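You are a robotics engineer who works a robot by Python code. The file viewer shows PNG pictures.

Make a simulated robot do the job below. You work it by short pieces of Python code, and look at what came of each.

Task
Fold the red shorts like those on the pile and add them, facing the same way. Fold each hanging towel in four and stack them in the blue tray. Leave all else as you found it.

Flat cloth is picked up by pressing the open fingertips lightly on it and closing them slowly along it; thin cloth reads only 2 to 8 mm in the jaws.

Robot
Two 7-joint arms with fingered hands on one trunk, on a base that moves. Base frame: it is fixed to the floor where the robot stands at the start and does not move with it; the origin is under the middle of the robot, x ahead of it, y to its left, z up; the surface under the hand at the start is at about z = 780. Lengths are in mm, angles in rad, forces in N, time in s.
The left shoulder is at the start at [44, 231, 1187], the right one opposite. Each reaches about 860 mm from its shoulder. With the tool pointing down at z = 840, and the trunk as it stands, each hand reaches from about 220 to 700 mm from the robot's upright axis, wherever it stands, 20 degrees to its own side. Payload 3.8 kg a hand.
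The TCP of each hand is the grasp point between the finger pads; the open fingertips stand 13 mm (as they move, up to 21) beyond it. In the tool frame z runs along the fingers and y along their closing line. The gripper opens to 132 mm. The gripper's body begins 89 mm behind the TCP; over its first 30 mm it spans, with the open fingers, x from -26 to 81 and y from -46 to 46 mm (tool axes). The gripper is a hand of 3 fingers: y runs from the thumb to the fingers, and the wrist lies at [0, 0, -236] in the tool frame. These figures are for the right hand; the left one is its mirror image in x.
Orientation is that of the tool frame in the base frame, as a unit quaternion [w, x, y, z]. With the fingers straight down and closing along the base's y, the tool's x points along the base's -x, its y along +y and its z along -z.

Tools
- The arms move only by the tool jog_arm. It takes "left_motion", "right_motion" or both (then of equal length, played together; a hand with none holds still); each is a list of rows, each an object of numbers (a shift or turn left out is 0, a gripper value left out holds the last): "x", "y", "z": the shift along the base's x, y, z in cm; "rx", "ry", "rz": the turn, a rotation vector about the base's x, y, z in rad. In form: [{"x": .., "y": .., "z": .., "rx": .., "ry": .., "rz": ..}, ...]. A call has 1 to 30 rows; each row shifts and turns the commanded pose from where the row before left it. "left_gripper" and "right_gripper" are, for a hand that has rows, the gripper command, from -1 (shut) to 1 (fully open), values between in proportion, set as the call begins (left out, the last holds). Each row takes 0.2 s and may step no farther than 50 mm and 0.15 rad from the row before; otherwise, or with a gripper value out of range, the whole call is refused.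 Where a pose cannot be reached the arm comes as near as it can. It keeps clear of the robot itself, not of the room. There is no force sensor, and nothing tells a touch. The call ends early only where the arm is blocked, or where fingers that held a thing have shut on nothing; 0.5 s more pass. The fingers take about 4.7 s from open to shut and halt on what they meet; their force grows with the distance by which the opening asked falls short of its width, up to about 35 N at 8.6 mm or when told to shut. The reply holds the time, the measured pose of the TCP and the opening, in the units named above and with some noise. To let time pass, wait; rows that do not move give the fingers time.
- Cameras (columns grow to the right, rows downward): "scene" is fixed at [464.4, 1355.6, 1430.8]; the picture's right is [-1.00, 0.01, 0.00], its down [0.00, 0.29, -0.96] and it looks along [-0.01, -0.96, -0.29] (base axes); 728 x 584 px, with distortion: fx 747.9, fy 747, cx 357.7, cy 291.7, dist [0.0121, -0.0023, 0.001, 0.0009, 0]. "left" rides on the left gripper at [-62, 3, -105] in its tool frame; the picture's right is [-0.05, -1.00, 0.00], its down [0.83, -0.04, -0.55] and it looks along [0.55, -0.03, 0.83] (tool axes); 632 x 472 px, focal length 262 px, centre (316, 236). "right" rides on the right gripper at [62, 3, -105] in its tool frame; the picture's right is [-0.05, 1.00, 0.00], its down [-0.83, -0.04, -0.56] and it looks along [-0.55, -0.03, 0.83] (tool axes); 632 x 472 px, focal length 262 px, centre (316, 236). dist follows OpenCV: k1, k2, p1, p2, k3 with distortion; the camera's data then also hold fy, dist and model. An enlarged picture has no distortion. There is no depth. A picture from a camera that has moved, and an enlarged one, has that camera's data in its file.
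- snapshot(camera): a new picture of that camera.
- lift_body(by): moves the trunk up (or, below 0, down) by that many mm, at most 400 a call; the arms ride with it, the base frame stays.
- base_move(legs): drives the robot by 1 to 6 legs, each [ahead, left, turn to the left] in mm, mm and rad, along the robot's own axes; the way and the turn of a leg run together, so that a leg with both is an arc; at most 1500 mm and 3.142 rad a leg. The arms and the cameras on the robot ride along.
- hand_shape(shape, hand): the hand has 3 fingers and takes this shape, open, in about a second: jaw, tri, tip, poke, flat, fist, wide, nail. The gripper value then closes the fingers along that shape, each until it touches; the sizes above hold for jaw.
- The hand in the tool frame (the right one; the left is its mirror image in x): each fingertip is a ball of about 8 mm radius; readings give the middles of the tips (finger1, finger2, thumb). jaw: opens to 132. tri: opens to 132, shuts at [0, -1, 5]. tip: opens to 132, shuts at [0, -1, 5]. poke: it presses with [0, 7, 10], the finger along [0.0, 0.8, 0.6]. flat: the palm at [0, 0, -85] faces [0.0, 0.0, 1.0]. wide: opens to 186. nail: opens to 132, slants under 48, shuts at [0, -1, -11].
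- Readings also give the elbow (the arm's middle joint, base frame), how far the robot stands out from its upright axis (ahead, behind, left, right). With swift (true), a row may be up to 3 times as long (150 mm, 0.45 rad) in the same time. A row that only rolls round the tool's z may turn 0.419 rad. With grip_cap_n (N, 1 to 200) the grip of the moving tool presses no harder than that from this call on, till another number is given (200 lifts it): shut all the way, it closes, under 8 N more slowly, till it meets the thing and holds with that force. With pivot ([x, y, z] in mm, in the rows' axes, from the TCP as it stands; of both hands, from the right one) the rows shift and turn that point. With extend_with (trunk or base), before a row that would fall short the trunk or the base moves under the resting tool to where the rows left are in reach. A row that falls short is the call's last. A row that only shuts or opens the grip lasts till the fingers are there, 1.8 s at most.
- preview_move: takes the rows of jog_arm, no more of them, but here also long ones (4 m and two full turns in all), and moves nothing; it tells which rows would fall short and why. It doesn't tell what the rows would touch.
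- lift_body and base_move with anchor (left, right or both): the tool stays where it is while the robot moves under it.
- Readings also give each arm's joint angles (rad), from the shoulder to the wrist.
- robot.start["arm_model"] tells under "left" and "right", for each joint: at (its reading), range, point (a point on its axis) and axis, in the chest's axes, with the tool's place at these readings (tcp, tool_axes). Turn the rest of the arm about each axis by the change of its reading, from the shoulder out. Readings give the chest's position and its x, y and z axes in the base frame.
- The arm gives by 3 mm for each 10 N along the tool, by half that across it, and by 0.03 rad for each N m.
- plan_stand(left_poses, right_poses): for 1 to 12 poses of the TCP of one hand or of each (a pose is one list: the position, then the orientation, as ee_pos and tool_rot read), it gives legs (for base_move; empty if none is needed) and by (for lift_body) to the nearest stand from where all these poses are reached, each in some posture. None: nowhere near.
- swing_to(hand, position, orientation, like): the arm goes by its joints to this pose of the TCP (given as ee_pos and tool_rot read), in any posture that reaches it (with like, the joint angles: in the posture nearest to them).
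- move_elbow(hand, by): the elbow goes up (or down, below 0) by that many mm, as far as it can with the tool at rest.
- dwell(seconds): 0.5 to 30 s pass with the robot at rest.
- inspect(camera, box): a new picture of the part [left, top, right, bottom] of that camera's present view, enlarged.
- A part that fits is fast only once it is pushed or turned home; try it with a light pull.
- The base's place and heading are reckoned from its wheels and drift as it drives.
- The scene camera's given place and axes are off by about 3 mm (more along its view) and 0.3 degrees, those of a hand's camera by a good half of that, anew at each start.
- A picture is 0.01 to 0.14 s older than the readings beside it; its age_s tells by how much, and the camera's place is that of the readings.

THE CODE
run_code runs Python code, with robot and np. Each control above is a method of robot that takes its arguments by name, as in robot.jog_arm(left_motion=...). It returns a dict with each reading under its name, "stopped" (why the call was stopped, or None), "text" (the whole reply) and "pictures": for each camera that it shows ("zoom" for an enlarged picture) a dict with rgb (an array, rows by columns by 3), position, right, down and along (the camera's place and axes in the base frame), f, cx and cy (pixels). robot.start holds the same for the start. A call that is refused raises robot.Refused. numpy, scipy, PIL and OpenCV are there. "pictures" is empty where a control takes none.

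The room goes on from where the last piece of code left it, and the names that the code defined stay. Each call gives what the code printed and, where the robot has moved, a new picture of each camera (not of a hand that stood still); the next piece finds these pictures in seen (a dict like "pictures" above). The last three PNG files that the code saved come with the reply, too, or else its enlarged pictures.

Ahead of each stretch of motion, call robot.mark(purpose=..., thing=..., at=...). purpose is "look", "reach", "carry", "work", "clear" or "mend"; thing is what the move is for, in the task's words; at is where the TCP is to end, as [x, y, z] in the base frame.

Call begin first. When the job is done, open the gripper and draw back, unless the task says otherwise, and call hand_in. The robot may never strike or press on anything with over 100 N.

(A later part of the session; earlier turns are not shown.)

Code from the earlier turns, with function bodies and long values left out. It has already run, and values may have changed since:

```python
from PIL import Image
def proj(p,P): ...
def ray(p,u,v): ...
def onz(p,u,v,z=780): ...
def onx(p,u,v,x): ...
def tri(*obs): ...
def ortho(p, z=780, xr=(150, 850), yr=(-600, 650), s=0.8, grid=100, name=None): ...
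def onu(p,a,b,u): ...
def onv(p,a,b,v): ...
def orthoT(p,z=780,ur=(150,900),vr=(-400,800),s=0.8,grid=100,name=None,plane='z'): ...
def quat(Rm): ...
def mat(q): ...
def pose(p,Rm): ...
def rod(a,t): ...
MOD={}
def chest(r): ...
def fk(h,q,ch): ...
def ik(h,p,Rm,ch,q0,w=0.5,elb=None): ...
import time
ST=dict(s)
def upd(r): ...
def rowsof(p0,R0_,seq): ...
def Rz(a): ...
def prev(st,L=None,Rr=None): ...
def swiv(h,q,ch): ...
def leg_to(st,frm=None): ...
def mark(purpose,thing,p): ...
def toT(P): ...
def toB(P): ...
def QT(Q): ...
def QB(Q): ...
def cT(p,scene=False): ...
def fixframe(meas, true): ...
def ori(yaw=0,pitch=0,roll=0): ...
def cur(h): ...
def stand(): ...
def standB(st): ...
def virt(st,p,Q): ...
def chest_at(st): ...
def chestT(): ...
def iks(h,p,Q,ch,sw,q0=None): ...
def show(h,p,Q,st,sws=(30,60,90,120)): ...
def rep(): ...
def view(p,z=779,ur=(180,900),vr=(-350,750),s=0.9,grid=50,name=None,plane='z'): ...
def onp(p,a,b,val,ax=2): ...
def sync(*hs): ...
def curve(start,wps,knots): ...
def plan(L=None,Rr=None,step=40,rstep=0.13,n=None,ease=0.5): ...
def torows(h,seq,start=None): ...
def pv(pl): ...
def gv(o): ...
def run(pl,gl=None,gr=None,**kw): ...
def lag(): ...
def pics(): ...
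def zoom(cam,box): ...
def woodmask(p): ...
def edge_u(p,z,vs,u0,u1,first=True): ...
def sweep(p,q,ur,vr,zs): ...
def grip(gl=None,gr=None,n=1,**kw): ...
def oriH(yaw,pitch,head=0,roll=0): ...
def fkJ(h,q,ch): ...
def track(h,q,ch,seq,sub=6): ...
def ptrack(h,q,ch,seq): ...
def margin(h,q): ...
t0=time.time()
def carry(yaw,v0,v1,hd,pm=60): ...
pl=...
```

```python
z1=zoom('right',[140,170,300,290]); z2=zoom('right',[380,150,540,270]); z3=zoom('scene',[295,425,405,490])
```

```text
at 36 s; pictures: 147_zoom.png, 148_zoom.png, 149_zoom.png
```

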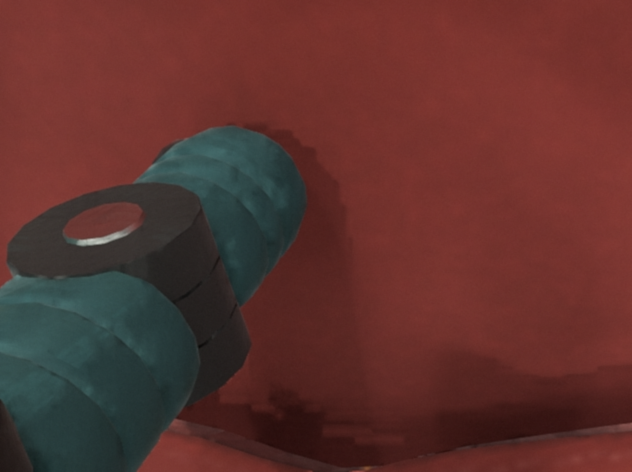

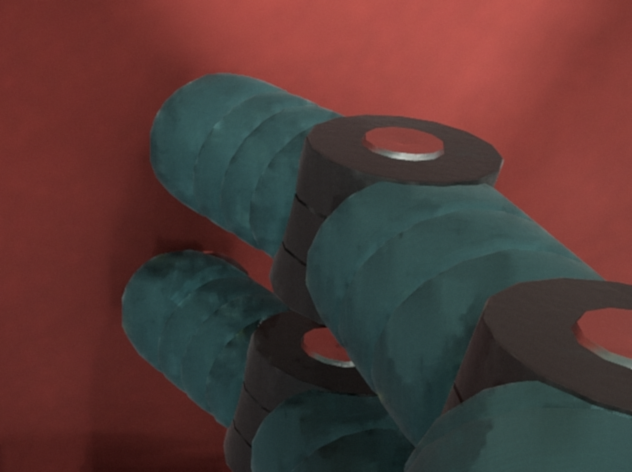

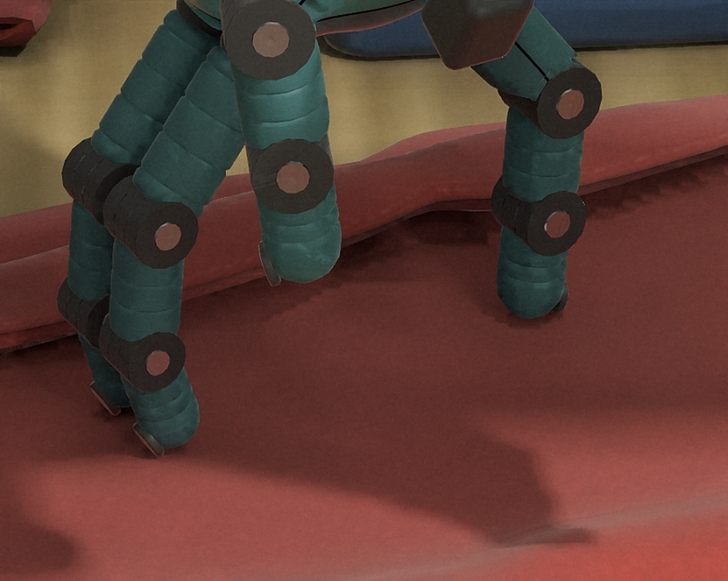

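```python
pl=plan(Rr=[([515,131,798.5],ori(295)),([544,70,798.5],ori(295)),([545,66,812],ori(293)),([520,90,880],ori(280))],step=20)
print(pv(pl))
r=run(pl); rep()
zs8=zoom('scene',[200,400,520,560])
```

```text
13 rows: every row is in reach
t 38.8 stand [ 59.9 173.3  25.6] stopped None chest z 1157.9
left [455.4 323.2 899.8] z [-0.  0. -1.] y [-1. -0.  0.] open 89.4 q [ 2.37  0.4  -2.13  1.67 -0.91  0.82  0.84] E [ 286.  478. 1328.] sw 35
right [520.2  87.9 880.5] z [ 0.  0. -1.] y [0.98 0.17 0.  ] open 95.7 q [ 2.    1.46 -2.04  2.22 -1.55  1.03 -1.79] E [ 477. -167. 1269.] sw 61
at 39 s; pictures: scene, right, 152_zoom.png
```

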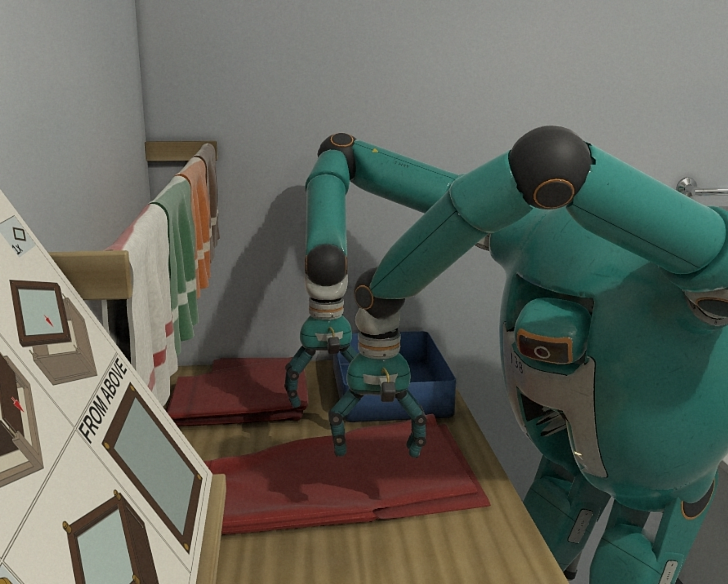

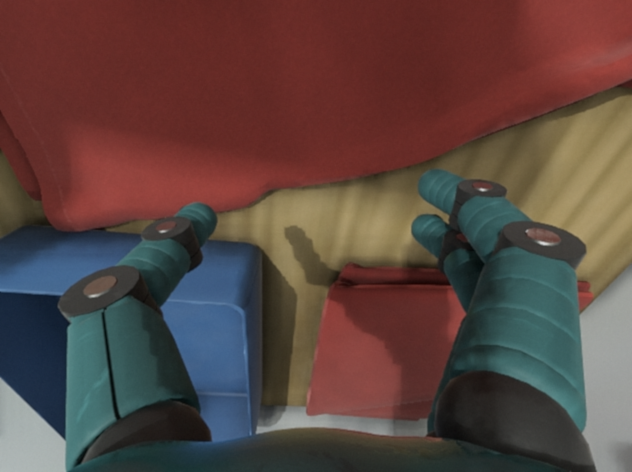

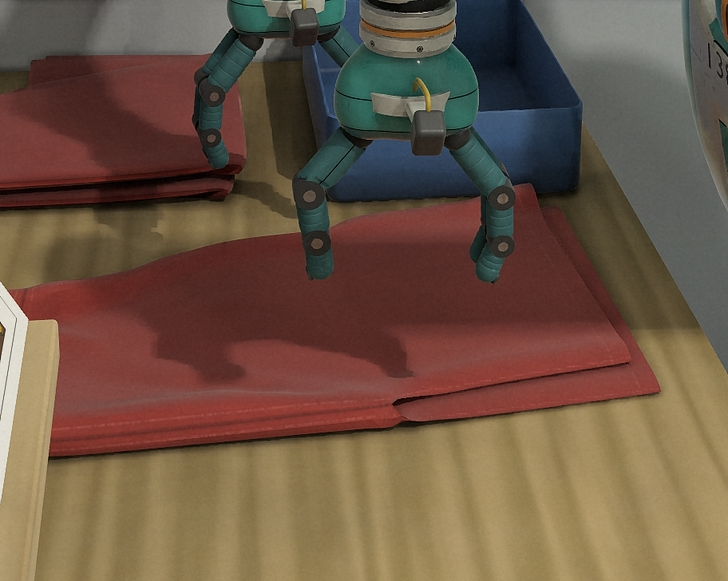

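```python
P8=pics(); L8=cT(robot.snapshot(camera='left')['pictures']['left'])
a=view(zs8,785,ur=(230,780),vr=(-40,420),s=1.4,name='a.png')
a=view(L8,784,ur=(230,820),vr=(-40,420),s=1.4,name='b.png')
a=view(P8['right'],784,ur=(230,850),vr=(-340,220),s=1.3,name='c.png')
```

```text
at 39 s; pictures: a.png, b.png, c.png
```

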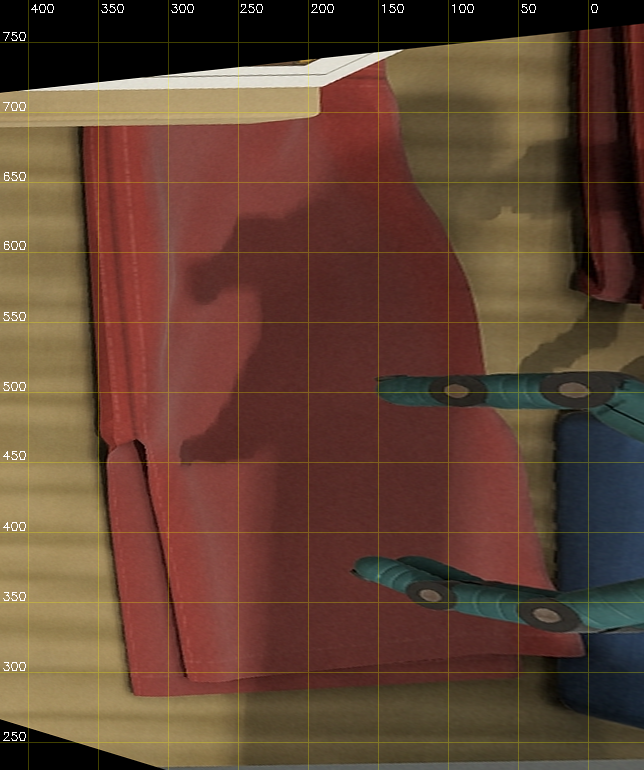

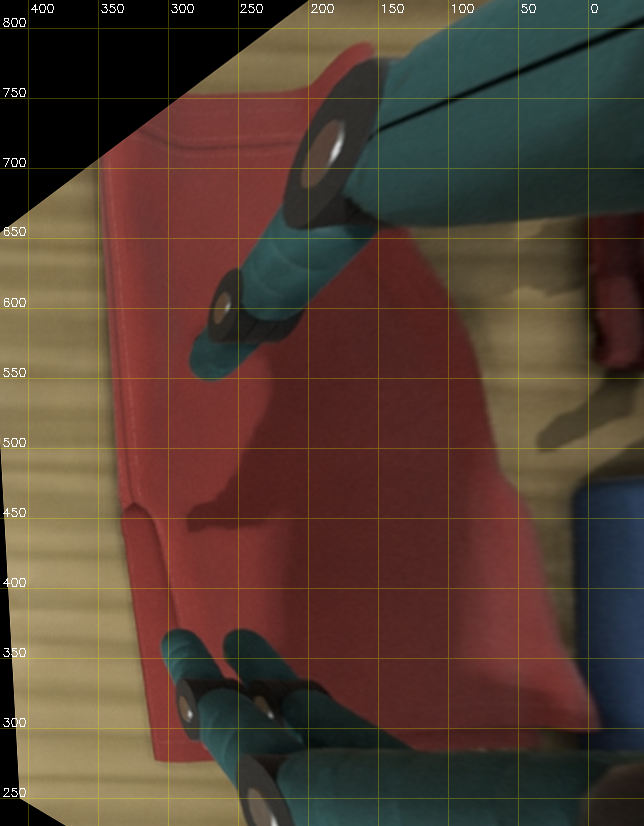

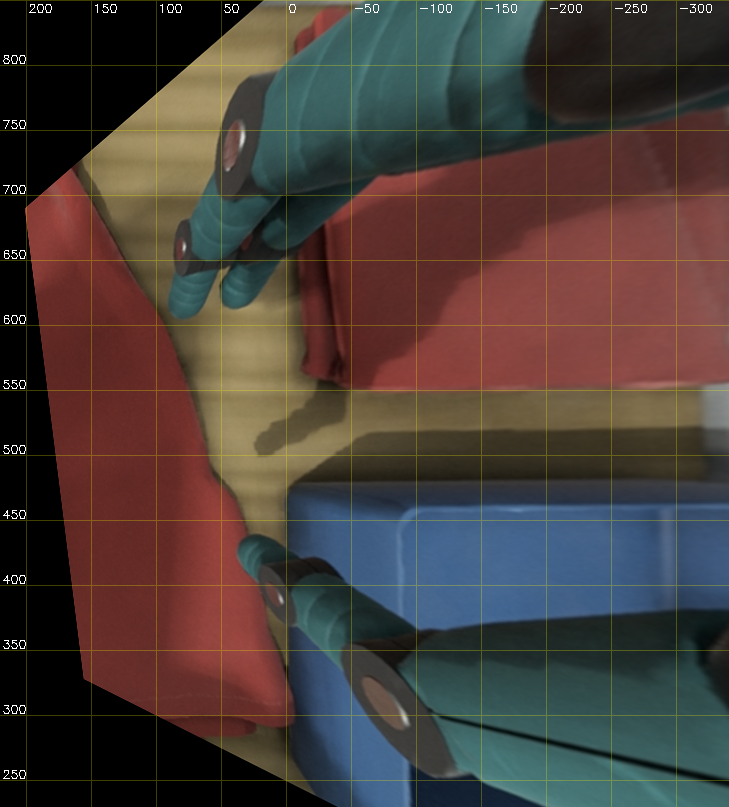

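```python
def track_anchor(h,q,st0,st1,P,Q,n=12):
    for k in range(1,n+1):
        st=np.array(st0)+(np.array(st1)-np.array(st0))*k/n
        o=track(h,q,chest_at(st),[(P,Q)]); q=o[-1]['q']
    return o[-1]
def carry(yaw,u0,v0,v1,hd,pm=60):
    return [([u0,v0,796],ori(yaw+2.5)),([u0+25,v0-8,900],oriH(yaw+2,8,hd*.1)),([u0+80,v0-50,1010],oriH(yaw+1,25,hd*0.3)),([630,v0-180,1050],oriH(yaw,45,hd*0.7)),([710,v1+50,1045],oriH(yaw,pm-2,hd)),([810,v1,1032],oriH(yaw,pm,hd)),([700,v1,920],oriH(yaw,52,hd*0.8)),([592,v1,818],oriH(yaw,38,hd*0.5))]
for S3 in [(100,270,-22),(90,255,-18)]:
  ch=chest_at(S3)
  for h,yaw,u0,v0,v1,hd in(('right',-90,492,112,-230,-20),('left',90,485,280,-62,-22)):
    a=track_anchor(h,ST[h+'_joint angles'],stand(),S3,*cur(h)); print(h,a['q'].round(2),a['sw'],a['err'])
    ptrack(h,a['q'],ch,carry(yaw,u0,v0,v1,hd))
```

```text
right [ 2.    0.63 -1.79  1.65 -1.34  1.12 -2.36] 62.035561681420255 0.00196196481413736
r [492 112 796] err 0 [ 1.9   0.52 -1.88  1.68 -1.49  0.98 -2.07] E [ 356.  -98. 1196.] W [ 492.  112. 1032.] sw 60
r [517 104 900] err 0 [ 2.08  0.66 -1.81  1.81 -1.47  1.03 -1.99] E [ 333. -116. 1267.] W [ 484.  105. 1134.] sw 60
r [ 572   62 1010] err 0 [ 2.24  0.83 -1.79  1.87 -1.6   1.02 -1.89] E [ 289. -142. 1323.] W [ 473.   72. 1224.] sw 59
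r [ 630  -68 1050] err 0 [ 2.2   1.05 -1.87  1.88 -2.04  0.9  -1.71] E [ 241. -196. 1315.] W [ 468.  -28. 1217.] sw 60
r [ 710 -180 1045] err 0 [ 2.03  1.02 -1.88  1.56 -2.35  0.72 -1.62] E [ 256. -206. 1270.] W [ 522. -111. 1170.] sw 60
r [ 810 -230 1032] err 0 [ 1.92  0.71 -1.91  0.85 -1.94  0.43 -2.08] E [ 327. -146. 1218.] W [ 618. -160. 1150.] sw 56
r [ 700 -230  920] err 0 [ 1.81  0.99 -1.91  1.38 -2.39  0.47 -1.71] E [ 261. -219. 1207.] W [ 521. -179. 1066.] sw 57
r [ 592 -230  818] err 0 [ 1.77  1.1  -2.08  1.55 -2.27  0.36 -1.85] E [ 227. -243. 1202.] W [ 449. -205. 1004.] sw 49
left [ 2.56  0.93 -2.54  2.43 -1.47  0.55  1.92] 31.850700440889277 0.003536754863007995
l [485 280 796] err 0 [ 2.24  0.67 -2.49  2.16 -1.7   0.45  2.18] E [ 527.  401. 1302.] W [ 485.  280. 1032.] sw 28
l [510 272 900] err 0 [ 2.53  0.79 -2.48  2.26 -1.5   0.57  2.  ] E [ 483.  434. 1386.] W [ 477.  273. 1134.] sw 29
l [ 565  230 1010] err 0 [ 2.78  0.79 -2.44  2.21 -1.47  0.71  1.92] E [ 427.  443. 1441.] W [ 466.  241. 1224.] sw 27
l [ 630  100 1050] err 0 [ 2.74  0.49 -2.38  1.92 -1.75  0.72  2.09] E [ 410.  349. 1427.] W [ 469.  144. 1217.] sw 18
l [ 710  -12 1045] err 0 [ 2.52  0.27 -2.4   1.47 -1.97  0.68  2.11] E [ 432.  280. 1354.] W [ 524.   63. 1170.] sw 16
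l [ 810  -62 1032] err 0 [ 2.2   0.15 -2.36  0.78 -1.69  0.59  1.55] E [ 466.  252. 1247.] W [ 620.   15. 1150.] sw 23
l [700 -62 920] err 0 [ 2.23  0.01 -2.39  1.05 -1.76  0.72  1.94] E [ 435.  222. 1239.] W [ 523.   -6. 1065.] sw 19
l [592 -62 818] err 0 [ 2.11 -0.13 -2.28  0.99 -1.57  0.86  1.93] E [ 414.  199. 1188.] W [ 449.  -34. 1004.] sw 29
right [ 2.    0.67 -1.8   1.67 -1.34  1.11 -2.31] 61.70465009703778 0.0017118024032845883
r [492 112 796] err 0 [ 1.9   0.55 -1.89  1.69 -1.5   0.97 -2.02] E [ 368. -104. 1198.] W [ 492.  112. 1032.] sw 60
r [517 104 900] err 0 [ 2.08  0.69 -1.83  1.82 -1.48  1.03 -1.94] E [ 345. -123. 1269.] W [ 484.  105. 1134.] sw 59
r [ 572   62 1010] err 0 [ 2.25  0.86 -1.81  1.89 -1.61  1.03 -1.83] E [ 301. -150. 1326.] W [ 473.   72. 1224.] sw 58
r [ 630  -68 1050] err 0 [ 2.22  1.09 -1.9   1.92 -2.05  0.93 -1.66] E [ 252. -208. 1318.] W [ 468.  -28. 1217.] sw 60
r [ 710 -180 1045] err 0 [ 2.05  1.08 -1.91  1.62 -2.38  0.76 -1.56] E [ 264. -220. 1276.] W [ 522. -111. 1170.] sw 60
r [ 810 -230 1032] err 0 [ 1.94  0.79 -1.94  0.96 -2.06  0.46 -1.92] E [ 329. -166. 1229.] W [ 618. -160. 1150.] sw 54
r [ 700 -230  920] err 0 [ 1.81  1.06 -1.93  1.45 -2.45  0.51 -1.61] E [ 267. -235. 1213.] W [ 521. -179. 1066.] sw 57
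r [ 592 -230  818] err 0 [ 1.76  1.17 -2.08  1.62 -2.37  0.4  -1.73] E [ 234. -260. 1205.] W [ 449. -205. 1004.] sw 50
left [ 2.56  0.89 -2.55  2.37 -1.37  0.54  1.76] 30.54845865830668 0.007753436270229491
l [485 280 796] err 0 [ 2.26  0.62 -2.52  2.1  -1.56  0.4   2.  ] E [ 502.  398. 1306.] W [ 485.  280. 1032.] sw 25
l [510 272 900] err 0 [ 2.54  0.74 -2.49  2.2  -1.42  0.54  1.86] E [ 459.  433. 1386.] W [ 477.  273. 1134.] sw 27
l [ 565  230 1010] err 0 [ 2.78  0.74 -2.45  2.16 -1.43  0.66  1.82] E [ 403.  437. 1442.] W [ 466.  241. 1224.] sw 25
l [ 630  100 1050] err 0 [ 2.75  0.45 -2.4   1.87 -1.74  0.64  2.05] E [ 387.  342. 1426.] W [ 469.  144. 1217.] sw 16
l [ 710  -12 1045] err 0 [ 2.52  0.22 -2.41  1.41 -1.96  0.61  2.08] E [ 413.  275. 1350.] W [ 524.   63. 1170.] sw 14
l [ 810  -62 1032] err 0 [ 2.15  0.08 -2.34  0.64 -1.59  0.56  1.39] E [ 448.  247. 1226.] W [ 620.   15. 1150.] sw 25
l [700 -62 920] err 0 [ 2.23 -0.04 -2.42  0.99 -1.7   0.67  1.88] E [ 417.  219. 1232.] W [ 523.   -6. 1065.] sw 17
l [592 -62 818] err 0 [ 2.12 -0.17 -2.31  0.96 -1.53  0.82  1.87] E [ 396.  197. 1186.] W [ 449.  -34. 1004.] sw 26
at 39 s; pictures: none, as the robot has not moved
```

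```python
mark('reach','red shorts',[492,112,795])
pl=plan(L=[([487,290,850],ori(92))],Rr=[([497,108,850],ori(272))],step=25)
print(pv(pl))
r=run(pl,gl=90,gr=90)
S3=(98,268,-21)
r=upd(robot.base_move(legs=[leg_to(S3)],anchor='both')); print(r['stopped'],[l for l in r['text'].split('\n') if ':' not in l]); sync(); rep()
```

```text
3 rows: every row is in reach
None []
t 47.6 stand [ 98.5 273.3 -22.2] stopped None chest z 1156.4
left [487.6 280.6 849.8] z [-0.  0. -1.] y [-1.   -0.01  0.  ] open 89.4 q [ 2.44  0.7  -2.57  2.21 -1.37  0.4   1.87] E [ 497.  407. 1357.] sw 24
right [493.2  97.9 850. ] z [-0. -0. -1.] y [ 1.    0.01 -0.  ] open 89.1 q [ 1.97  0.62 -1.82  1.74 -1.42  1.07 -2.09] E [ 340. -117. 1226.] sw 62
at 48 s; pictures: scene, right, left
```

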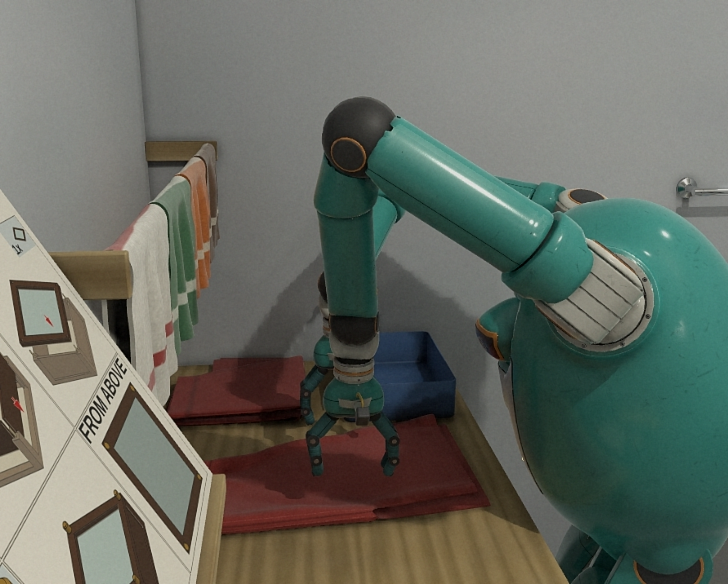

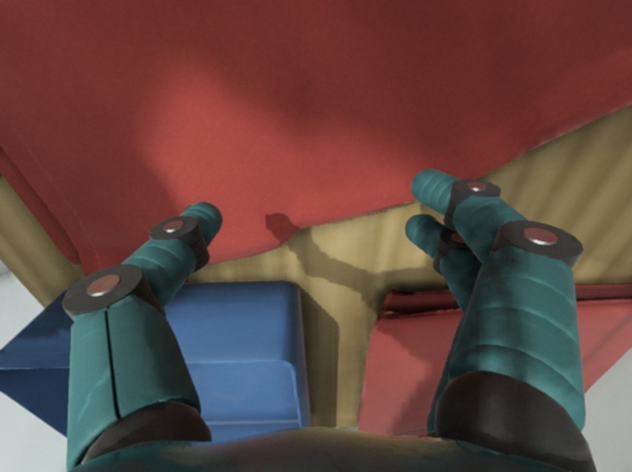

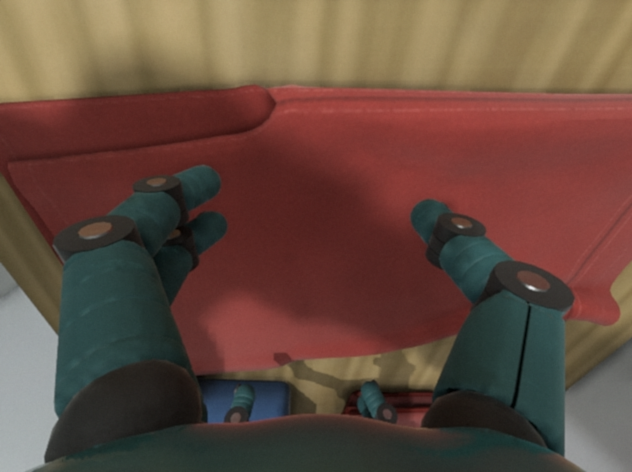

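```python
P9=pics()
a=view(P9['left'],784,ur=(230,820),vr=(-40,420),s=1.4,name='a.png')
a=view(P9['right'],780,ur=(230,850),vr=(-340,220),s=1.3,name='b.png')
zs9=zoom('scene',[200,400,520,560]); Image.fromarray(zs9['rgb']).save('c.png')
```

```text
at 48 s; pictures: a.png, b.png, c.png
```

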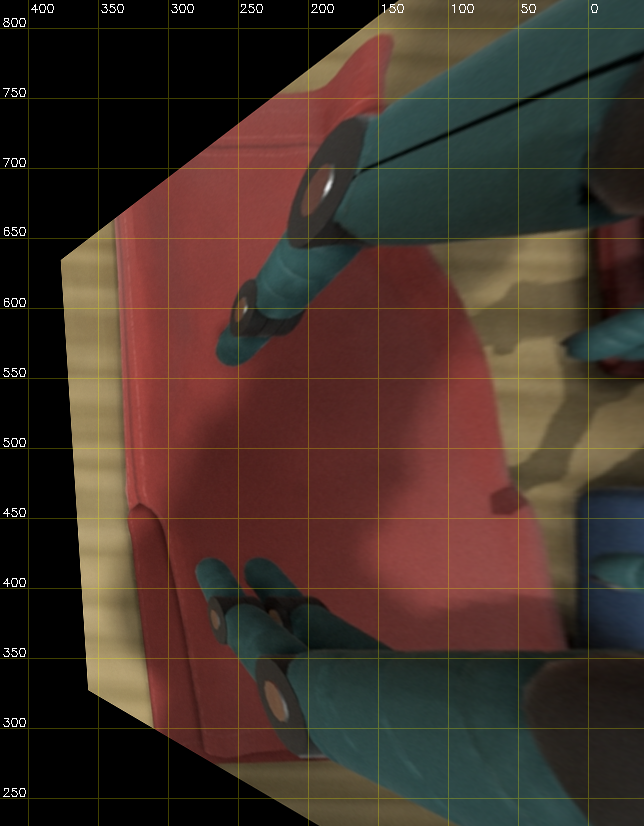

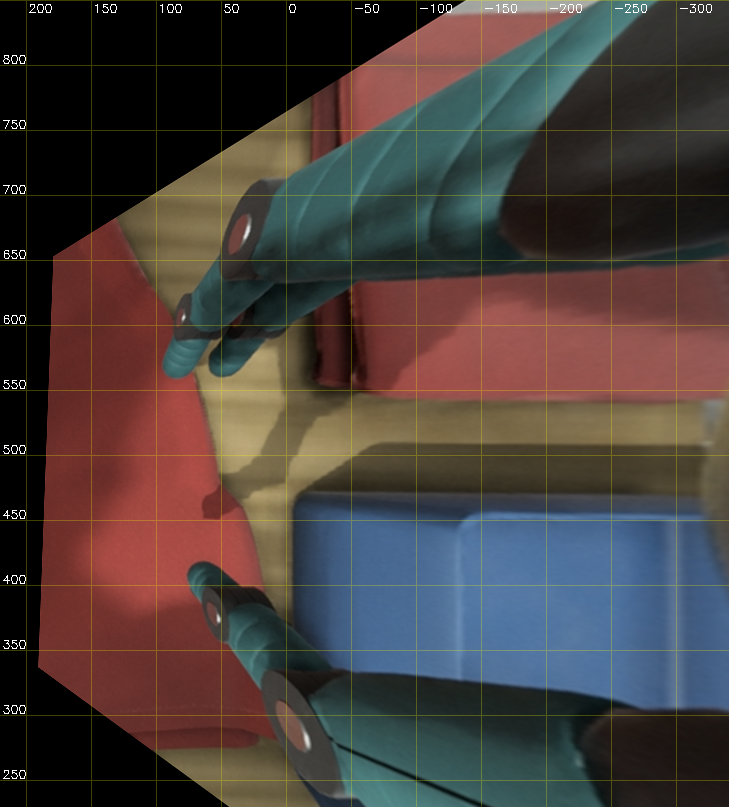

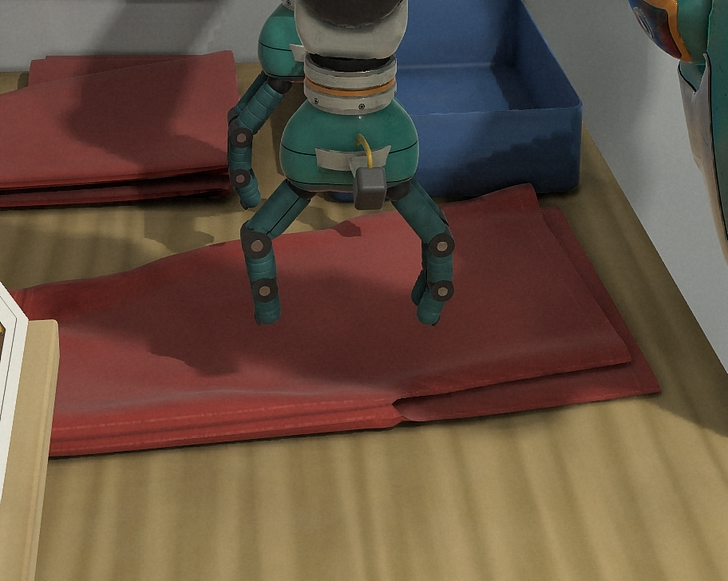

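```python
r=upd(robot.move_elbow(hand='left',by=-90)); print(r['stopped']); sync(); rep()
pl=plan(L=[([482,276,803],ori(92,0.5)),([482,276,792.5],ori(92,-0.5))],Rr=[([486,105,802],ori(272,0.5)),([486,105,790.5],ori(272,0.5))],step=16)
print(pv(pl))
if 'every row' in pv(pl):
    r=run(pl); rep(); lag()
```

```text
None
t 49.0 stand [ 98.5 273.3 -22.2] stopped None chest z 1157.2
left [487.5 281.2 849.4] z [-0. -0. -1.] y [-1.   -0.01  0.  ] open 89.4 q [ 2.02  1.03 -2.03  2.23 -1.63  0.93  1.94] E [ 544.  516. 1264.] sw 57
right [493.   97.8 849.7] z [-0. -0. -1.] y [ 1.    0.01 -0.  ] open 89.1 q [ 1.96  0.62 -1.81  1.73 -1.42  1.07 -2.09] E [ 340. -117. 1225.] sw 62
5 rows: every row is in reach
t 50.6 stand [ 98.6 273.3 -22.2] stopped None chest z 1157.2
left [482.3 275.1 795.7] z [-0.02 -0.   -1.  ] y [-1.   -0.04  0.02] open 89.4 q [ 1.89  0.94 -2.04  2.15 -1.75  0.88  2.02] E [ 556.  494. 1223.] sw 56
right [486.7 105.6 794.1] z [ 0. -0. -1.] y [1.   0.03 0.  ] open 89.4 q [ 1.87  0.55 -1.86  1.7  -1.53  1.   -2.05] E [ 349. -107. 1189.] sw 62
left lag [ 0.3 -0.9  3.2] rot [-0.001  0.007  0.001] open 89.4 tips [[-12.2, 52.5, 5.6], [12.3, 52.8, 4.9], [0.5, -54.6, 3.7]]
right lag [0.7 0.6 3.6] rot [-0.002  0.005 -0.003] open 89.4 tips [[11.3, 52.3, 5.3], [-12.5, 52.7, 6.2], [-0.2, -55.1, 3.9]]
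at 51 s; pictures: scene, right, left
```

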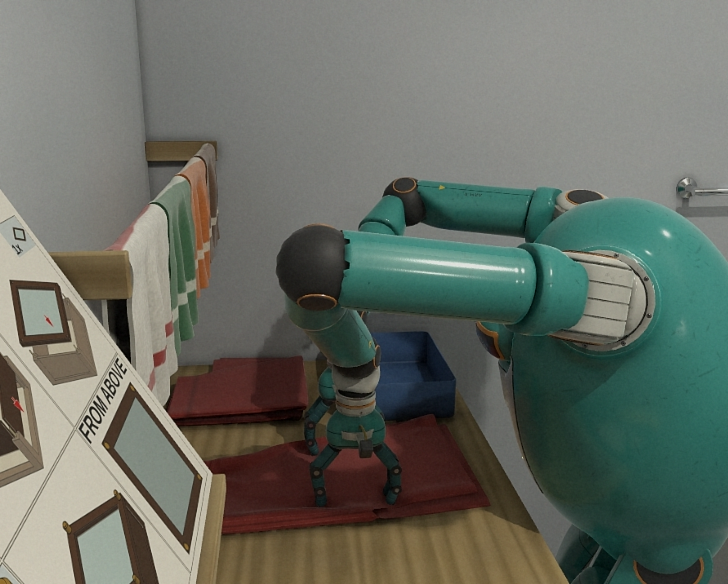

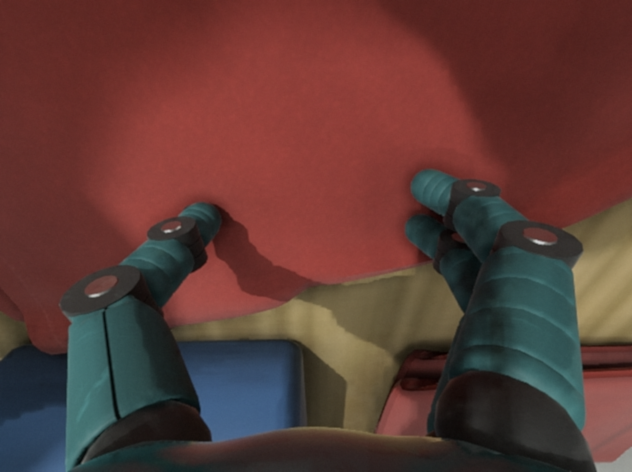

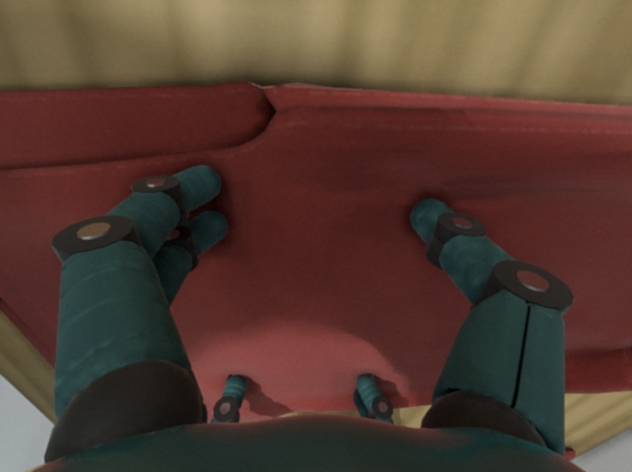

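```python
mark('work','red shorts',[486,105,794])
r=grip(0,0,n=2); rep(); lag()
zs10=zoom('scene',[200,400,520,560])
```

```text
[] None
t 53.7 stand [ 98.5 273.3 -22.2] stopped None chest z 1157.1
left [481.3 274.9 794.8] z [-0.01  0.   -1.  ] y [-1.   -0.04  0.01] open 21.4 q [ 1.89  0.94 -2.04  2.16 -1.77  0.89  2.05] E [ 556.  493. 1223.] sw 56
right [486.9 105.7 793.3] z [ 0.01 -0.   -1.  ] y [1.   0.03 0.01] open 21.1 q [ 1.87  0.55 -1.86  1.7  -1.54  1.   -2.05] E [ 349. -107. 1189.] sw 62
left lag [-0.7 -1.1  2.3] rot [ 0.    -0.     0.003] open 21.4 tips [[-11.5, 11.5, 1.8], [11.8, 11.6, 1.6], [-0.3, -8.7, -2.2]]
right lag [0.9 0.7 2.8] rot [-0.002 -0.001 -0.003] open 21.1 tips [[12.0, 7.2, 1.9], [-11.7, 8.0, 1.8], [-0.5, -11.6, -0.6]]
at 54 s; pictures: scene, right, left, 166_zoom.png
```

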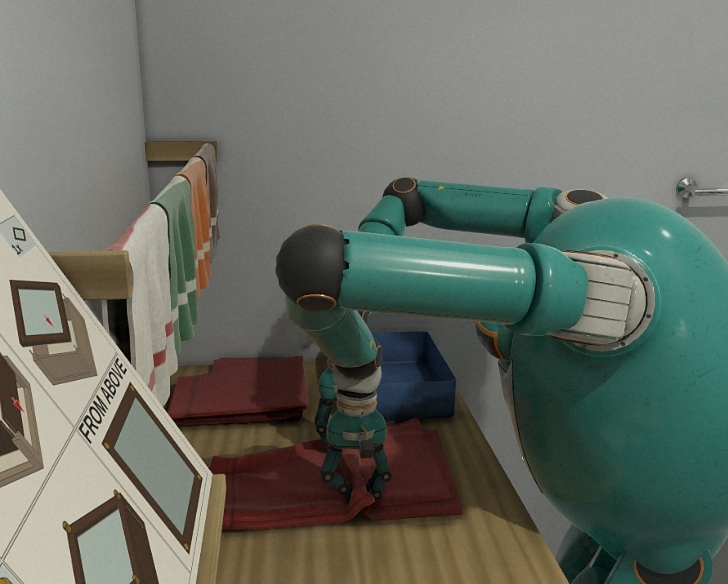

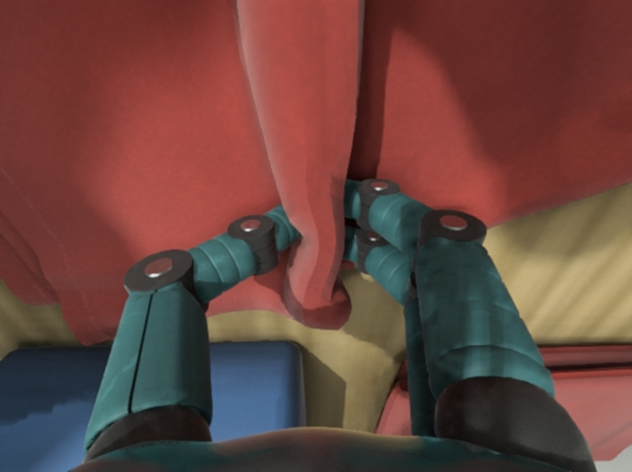

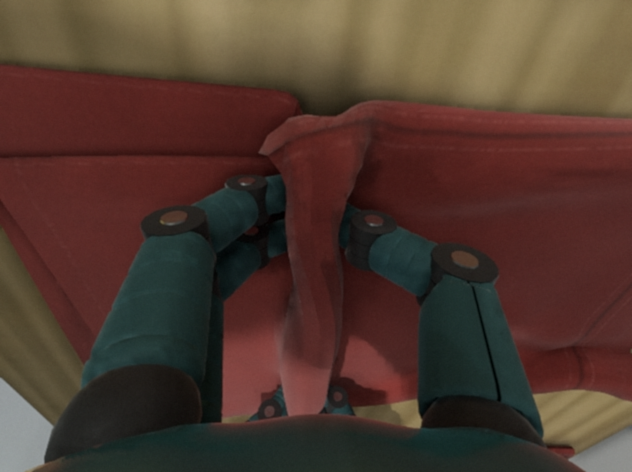

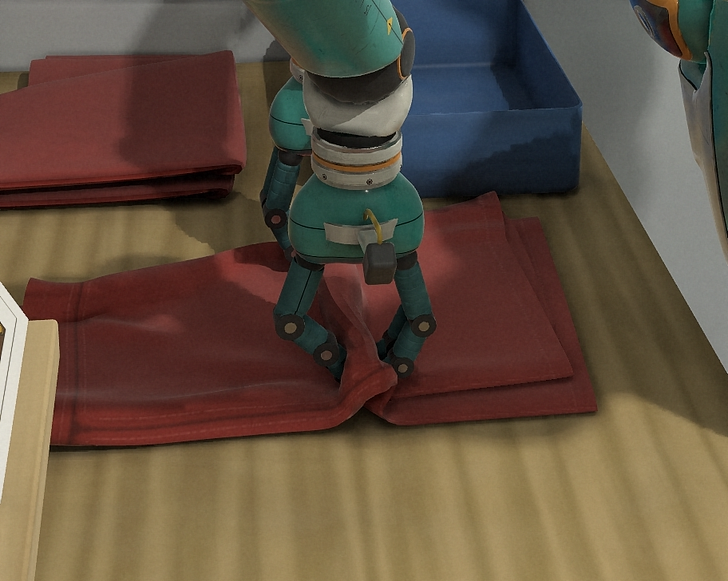

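```python
mark('carry','red shorts',[595,-230,818])
def carry2(yaw,u0,v0,v1,hd,pm=60):
    return [([u0+10,v0-2,890],oriH(yaw+2,6,hd*.05)),([u0+55,v0-25,1010],oriH(yaw+1,22,hd*0.3)),([610,v0-130,1065],oriH(yaw,42,hd*0.6)),([690,v1+45,1062],oriH(yaw,pm-4,hd*0.9)),([810,v1,1040],oriH(yaw,pm,hd)),([700,v1,920],oriH(yaw,52,hd*0.8)),([592,v1,818],oriH(yaw,38,hd*0.5))]
Lw=carry2(90,482,276,-64,-22); Rw=carry2(-90,486,105,-234,-20)
print(pv(plan(L=Lw,Rr=Rw)))
ptrack('right',ST['right_joint angles'],chestT(),Rw); ptrack('left',ST['left_joint angles'],chestT(),Lw)
pl=plan(L=Lw[:3],Rr=Rw[:3],step=28)
print(pv(pl))
if 'every row' in pv(pl) and 'every row' in pv(plan(L=Lw,Rr=Rw)):
    r=run(pl); rep(); lag()
```

```text
28 rows: every row is in reach
r [496 103 890] err 0 [ 2.04  0.68 -1.78  1.85 -1.49  1.06 -1.99] E [ 328. -125. 1255.] W [ 471.  103. 1125.] sw 62
r [ 541   80 1010] err 0 [ 2.23  0.83 -1.72  1.93 -1.57  1.09 -1.85] E [ 286. -141. 1321.] W [ 453.   89. 1229.] sw 61
r [ 610  -25 1065] err 0 [ 2.23  1.02 -1.78  1.93 -1.93  0.99 -1.75] E [ 242. -186. 1322.] W [ 455.    8. 1241.] sw 62
r [ 690 -189 1062] err 0 [ 2.04  1.1  -1.83  1.6  -2.23  0.71 -1.79] E [ 230. -218. 1276.] W [ 504. -128. 1194.] sw 63
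r [ 810 -234 1040] err 0 [ 1.9   0.7  -1.83  0.81 -1.9   0.46 -2.19] E [ 324. -146. 1212.] W [ 618. -164. 1158.] sw 60
r [ 700 -234  920] err 0 [ 1.78  0.99 -1.85  1.35 -2.35  0.47 -1.79] E [ 256. -220. 1199.] W [ 521. -183. 1066.] sw 60
r [ 592 -234  818] err 0 [ 1.74  1.11 -2.03  1.53 -2.21  0.37 -1.95] E [ 220. -244. 1194.] W [ 449. -209. 1004.] sw 52
l [492 274 890] err 0 [ 2.12  1.05 -1.99  2.3  -1.66  1.02  2.04] E [ 535.  515. 1290.] W [ 467.  274. 1125.] sw 57
l [ 537  251 1010] err 0 [ 2.38  1.11 -1.9   2.31 -1.6   1.2   1.93] E [ 499.  528. 1355.] W [ 449.  261. 1229.] sw 57
l [ 610  146 1065] err 0 [ 2.42  0.87 -1.89  2.06 -1.86  1.22  1.92] E [ 496.  450. 1368.] W [ 456.  182. 1241.] sw 51
l [ 690  -19 1062] err 0 [ 2.28  0.45 -1.91  1.45 -2.08  1.08  1.81] E [ 491.  323. 1310.] W [ 506.   47. 1194.] sw 48
l [ 810  -64 1040] err 0 [ 2.06  0.24 -1.92  0.75 -2.03  0.78  1.42] E [ 489.  274. 1221.] W [ 620.   13. 1158.] sw 51
l [700 -64 920] err 0 [ 2.02  0.16 -1.96  1.03 -2.12  0.98  1.79] E [ 478.  257. 1197.] W [ 523.   -8. 1066.] sw 50
l [592 -64 818] err 0 [ 1.9  -0.01 -1.9   0.98 -1.97  1.11  1.85] E [ 448.  227. 1145.] W [ 449.  -36. 1004.] sw 58
14 rows: every row is in reach
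t 57.2 stand [ 98.5 273.3 -22.2] stopped None chest z 1156.5
left [ 610.6  144.8 1066. ] z [ 0.65 -0.15 -0.74] y [-0.72  0.17 -0.67] open 12.9 q [ 2.42  0.86 -1.88  2.06 -1.85  1.23  1.92] E [ 496.  448. 1368.] sw 52
right [ 610.4  -24.8 1065.2] z [ 0.65 -0.14 -0.74] y [ 0.73 -0.15  0.67] open 12.5 q [ 2.24  1.02 -1.8   1.93 -1.92  0.98 -1.75] E [ 243. -185. 1325.] sw 61
left lag [ 0.6 -1.2  1. ] rot [0.002 0.    0.006] open 12.9 tips [[-12.4, 10.3, 3.0], [11.8, 9.8, 3.4], [-0.1, -9.5, 0.7]]
right lag [0.4 0.2 0.2] rot [0.001 0.001 0.002] open 12.5 tips [[12.1, 6.7, 4.2], [-12.2, 6.9, 4.0], [0.3, -12.2, -0.4]]
at 57 s; pictures: scene, right, left
```

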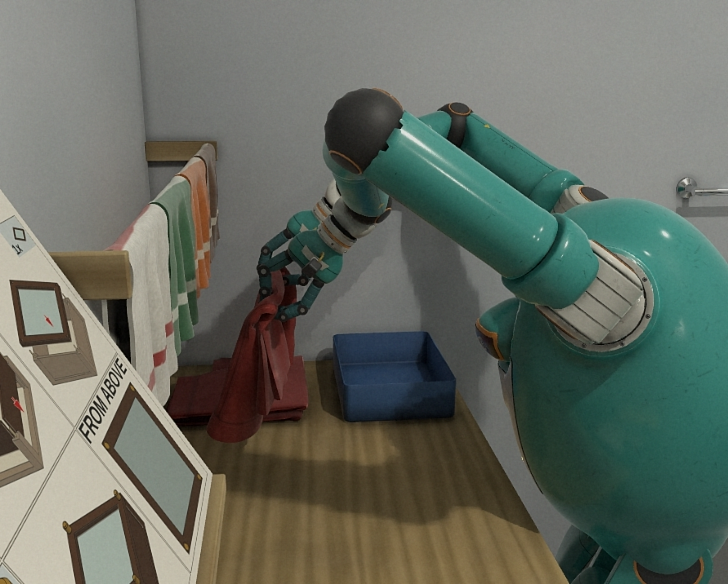

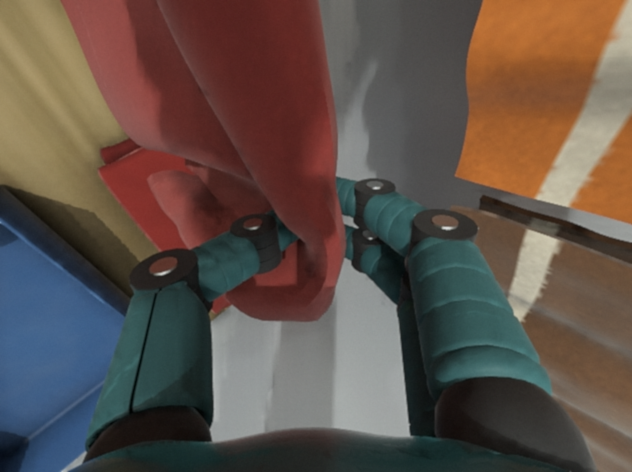

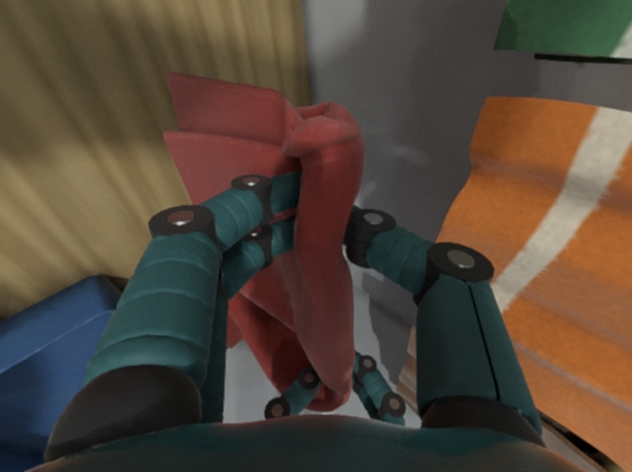

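```python
P11=pics()
zs11=zoom('scene',[160,250,400,450])
a=view(zs11,190,ur=(760,1120),vr=(480,800),plane='v',s=2,name='a.png')
Image.fromarray(zs11['rgb']).save('b.png')
```

```text
at 59 s; pictures: a.png, b.png
```

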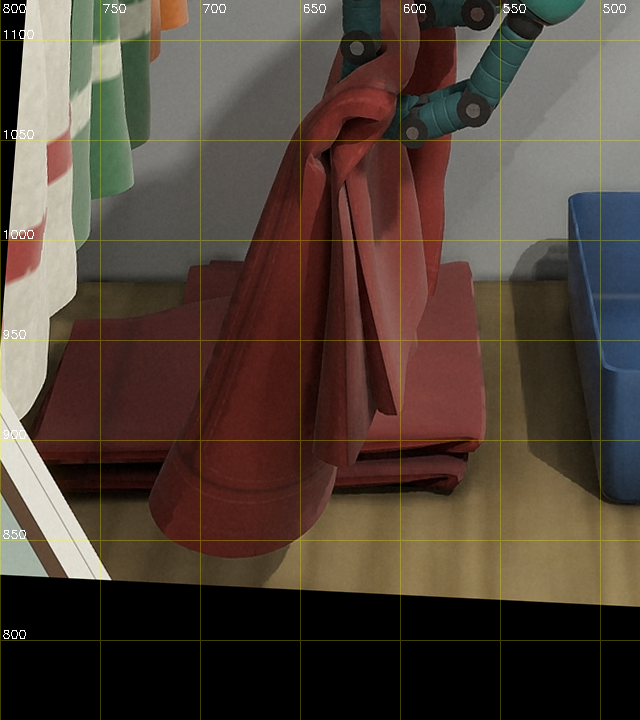

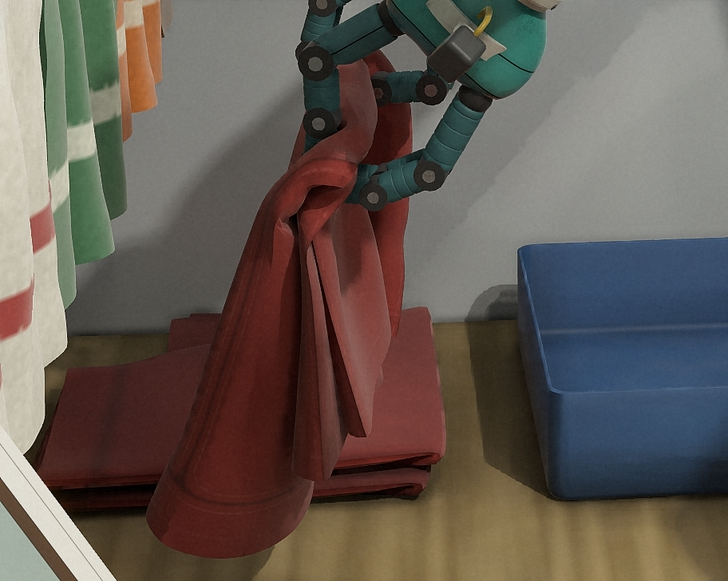

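```python
Lw=[([665,10,1066],oriH(90,53,-19)),([725,-48,1055],oriH(90,59,-21)),([785,-60,1040],oriH(90,60,-21))]
Rw=[([665,-160,1066],oriH(-90,53,-17)),([725,-218,1055],oriH(-90,59,-19)),([785,-230,1040],oriH(-90,60,-19))]
pl=plan(L=Lw,Rr=Rw,step=24)
print(pv(pl))
o=track('right',ST['right_joint angles'],chestT(),pl['right']); print('elbow v min',min(a['vmin'] for a in o))
if 'every row' in pv(pl):
    r=run(pl); rep(); lag()
    zs12=zoom('scene',[140,250,380,450])
```

```text
13 rows: every row is in reach
elbow v min -219.5869392196846
t 62.5 stand [ 98.5 273.3 -22.2] stopped None chest z 1156.2
left [ 785.   -61.1 1039.9] z [ 0.81 -0.31 -0.5 ] y [-0.47  0.18 -0.86] open 12.5 q [ 2.11  0.28 -1.92  0.92 -2.09  0.86  1.56] E [ 491.  281. 1237.] sw 50
right [ 784.2 -229.3 1040.5] z [ 0.82 -0.28 -0.5 ] y [ 0.47 -0.16  0.87] open 12.2 q [ 1.95  0.82 -1.87  1.04 -2.09  0.48 -1.97] E [ 301. -172. 1232.] sw 59
left lag [-0.  -1.1 -0.1] rot [0.001 0.004 0.004] open 12.5 tips [[-12.0, 8.9, 3.2], [11.8, 9.8, 3.4], [-0.1, -10.2, 0.7]]
right lag [-0.8  0.7  0.5] rot [-0.003 -0.     0.001] open 12.2 tips [[11.9, 7.8, 5.4], [-11.9, 7.0, 4.5], [0.7, -11.2, 0.0]]
at 63 s; pictures: scene, right, left, 178_zoom.png
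```

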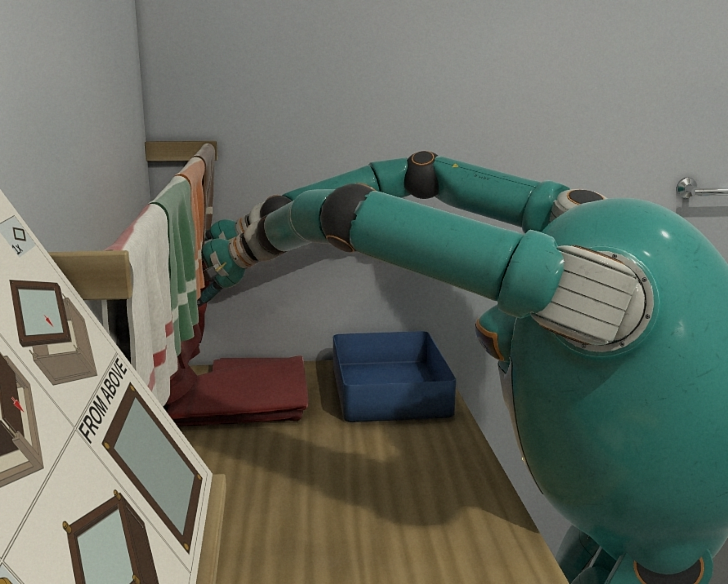

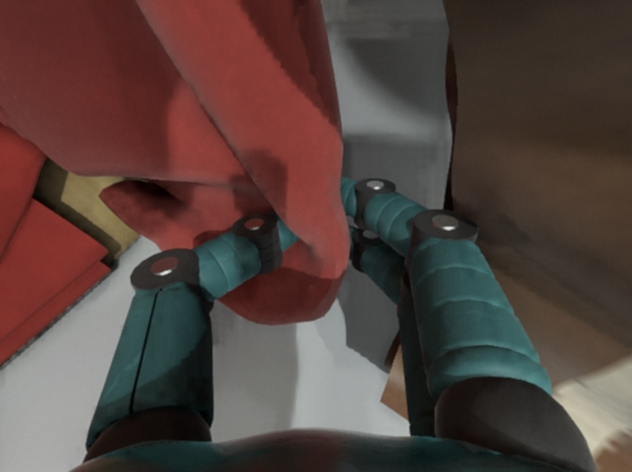

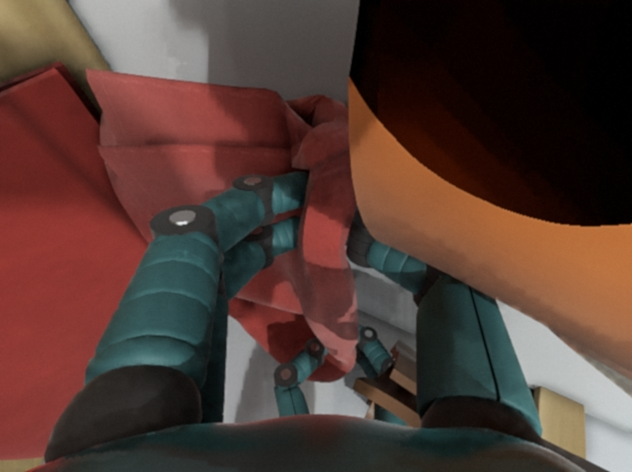

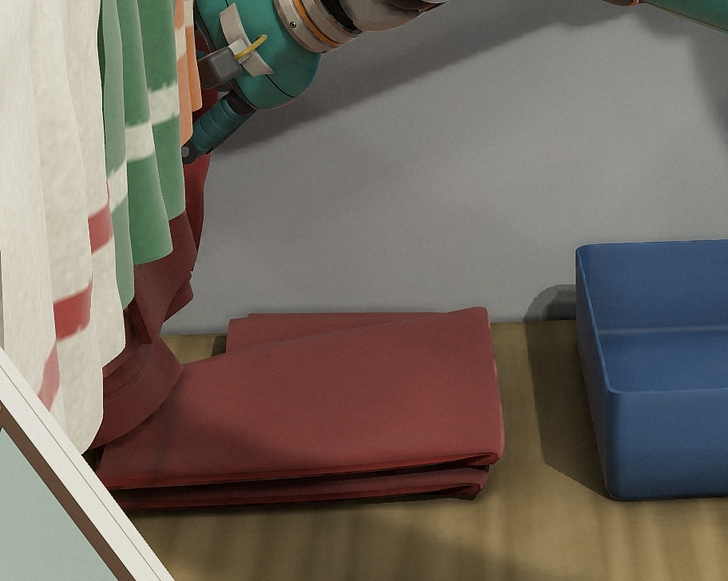

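```python
for px in [(183,368),(160,410),(125,437),(92,449)]:
    print(px,[onp(zs12,*px,z).round() for z in (800,815,830)])
P12=pics()
print('leg inner corners',onp(P12['left'],87,70,870),onp(P12['left'],98,146,880))
print('pile far-left corner',onp(P12['left'],58,64,795),onp(zs12,97,478,795))
print('hem right',onp(P12['right'],108,258,790),onp(P12['right'],113,270,786),'wall',onp(P12['right'],140,236,778),onp(P12['right'],113,264,778),onp(P12['right'],0,372,778))
z1=zoom('scene',[150,320,240,430])
```

```text
(183, 368) [array([ 783., -188.,  800.]), array([ 779., -153.,  815.]), array([ 774., -117.,  830.])]
(160, 410) [array([ 791., -114.,  800.]), array([786., -81., 815.]), array([781., -47., 830.])]
(125, 437) [array([809., -72., 800.]), array([804., -39., 815.]), array([798.,  -6., 830.])]
(92, 449) [array([829., -54., 800.]), array([823., -22., 815.]), array([817.,  11., 830.])]
leg inner corners [804.798 -15.346 870.   ] [777.023 -49.201 880.   ]
pile far-left corner [818.092 -20.798 795.   ] [820.868 -19.84  795.   ]
hem right [ 737.047 -319.767  790.   ] [ 730.424 -336.078  786.   ] wall [ 776.088 -333.881  778.   ] [ 735.651 -335.908  778.   ] [ 614.454 -335.95   778.   ]
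at 64 s; pictures: 180_zoom.png
```

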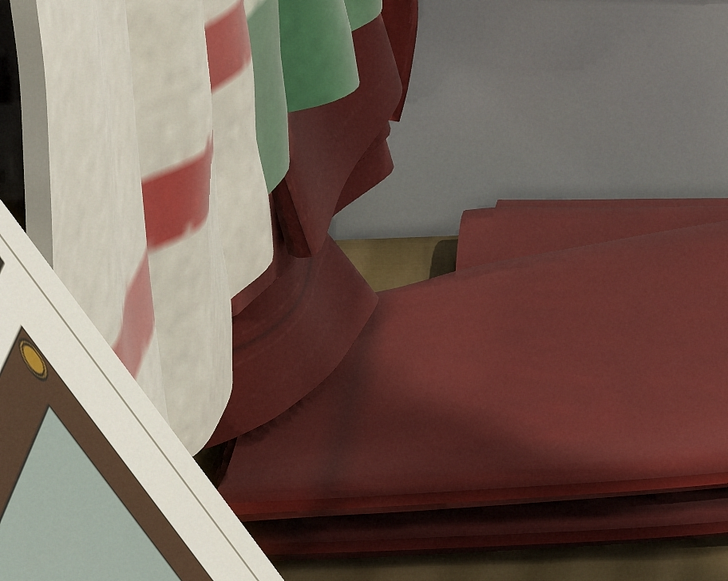

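```python
def way(yaw,v,hd): return [([800,v,1052],oriH(yaw,60,hd)),([818,v,1046],oriH(yaw,60,hd)),([806,v,1020],oriH(yaw,60,hd)),([750,v,968],oriH(yaw,56,hd*0.9)),([700,v,918],oriH(yaw,52,hd*0.8))]
pl=plan(L=way(90,-60,-21),Rr=way(-90,-230,-19),step=17)
print(pv(pl))
o=track('right',ST['right_joint angles'],chestT(),pl['right']); print('elbow v min',min(a['vmin'] for a in o))
if 'every row' in pv(pl):
    r=run(pl); rep(); lag()
    zs13=zoom('scene',[140,280,340,440])
```

```text
13 rows: every row is in reach
elbow v min -218.96731347951857
t 66.9 stand [ 98.6 273.3 -22.2] stopped None chest z 1156.5
left [699.7 -61.  918.8] z [ 0.75 -0.23 -0.62] y [-0.59  0.17 -0.79] open 11.9 q [ 2.02  0.16 -1.95  1.04 -2.12  1.    1.81] E [ 479.  258. 1196.] sw 51
right [ 699.6 -229.7  918.1] z [ 0.76 -0.21 -0.62] y [ 0.59 -0.16  0.79] open 11.9 q [ 1.78  1.   -1.85  1.36 -2.36  0.46 -1.78] E [ 255. -221. 1198.] sw 60
left lag [-0.3 -1.   0.8] rot [-0.001  0.003  0.004] open 11.9 tips [[-12.0, 8.9, 3.2], [11.8, 9.8, 3.4], [-0.1, -10.2, 0.7]]
right lag [-0.4  0.3  0.1] rot [ 0.002  0.    -0.   ] open 11.9 tips [[12.0, 8.4, 4.2], [-11.8, 6.7, 4.4], [0.7, -11.2, 0.0]]
at 67 s; pictures: scene, right, left, 184_zoom.png
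```

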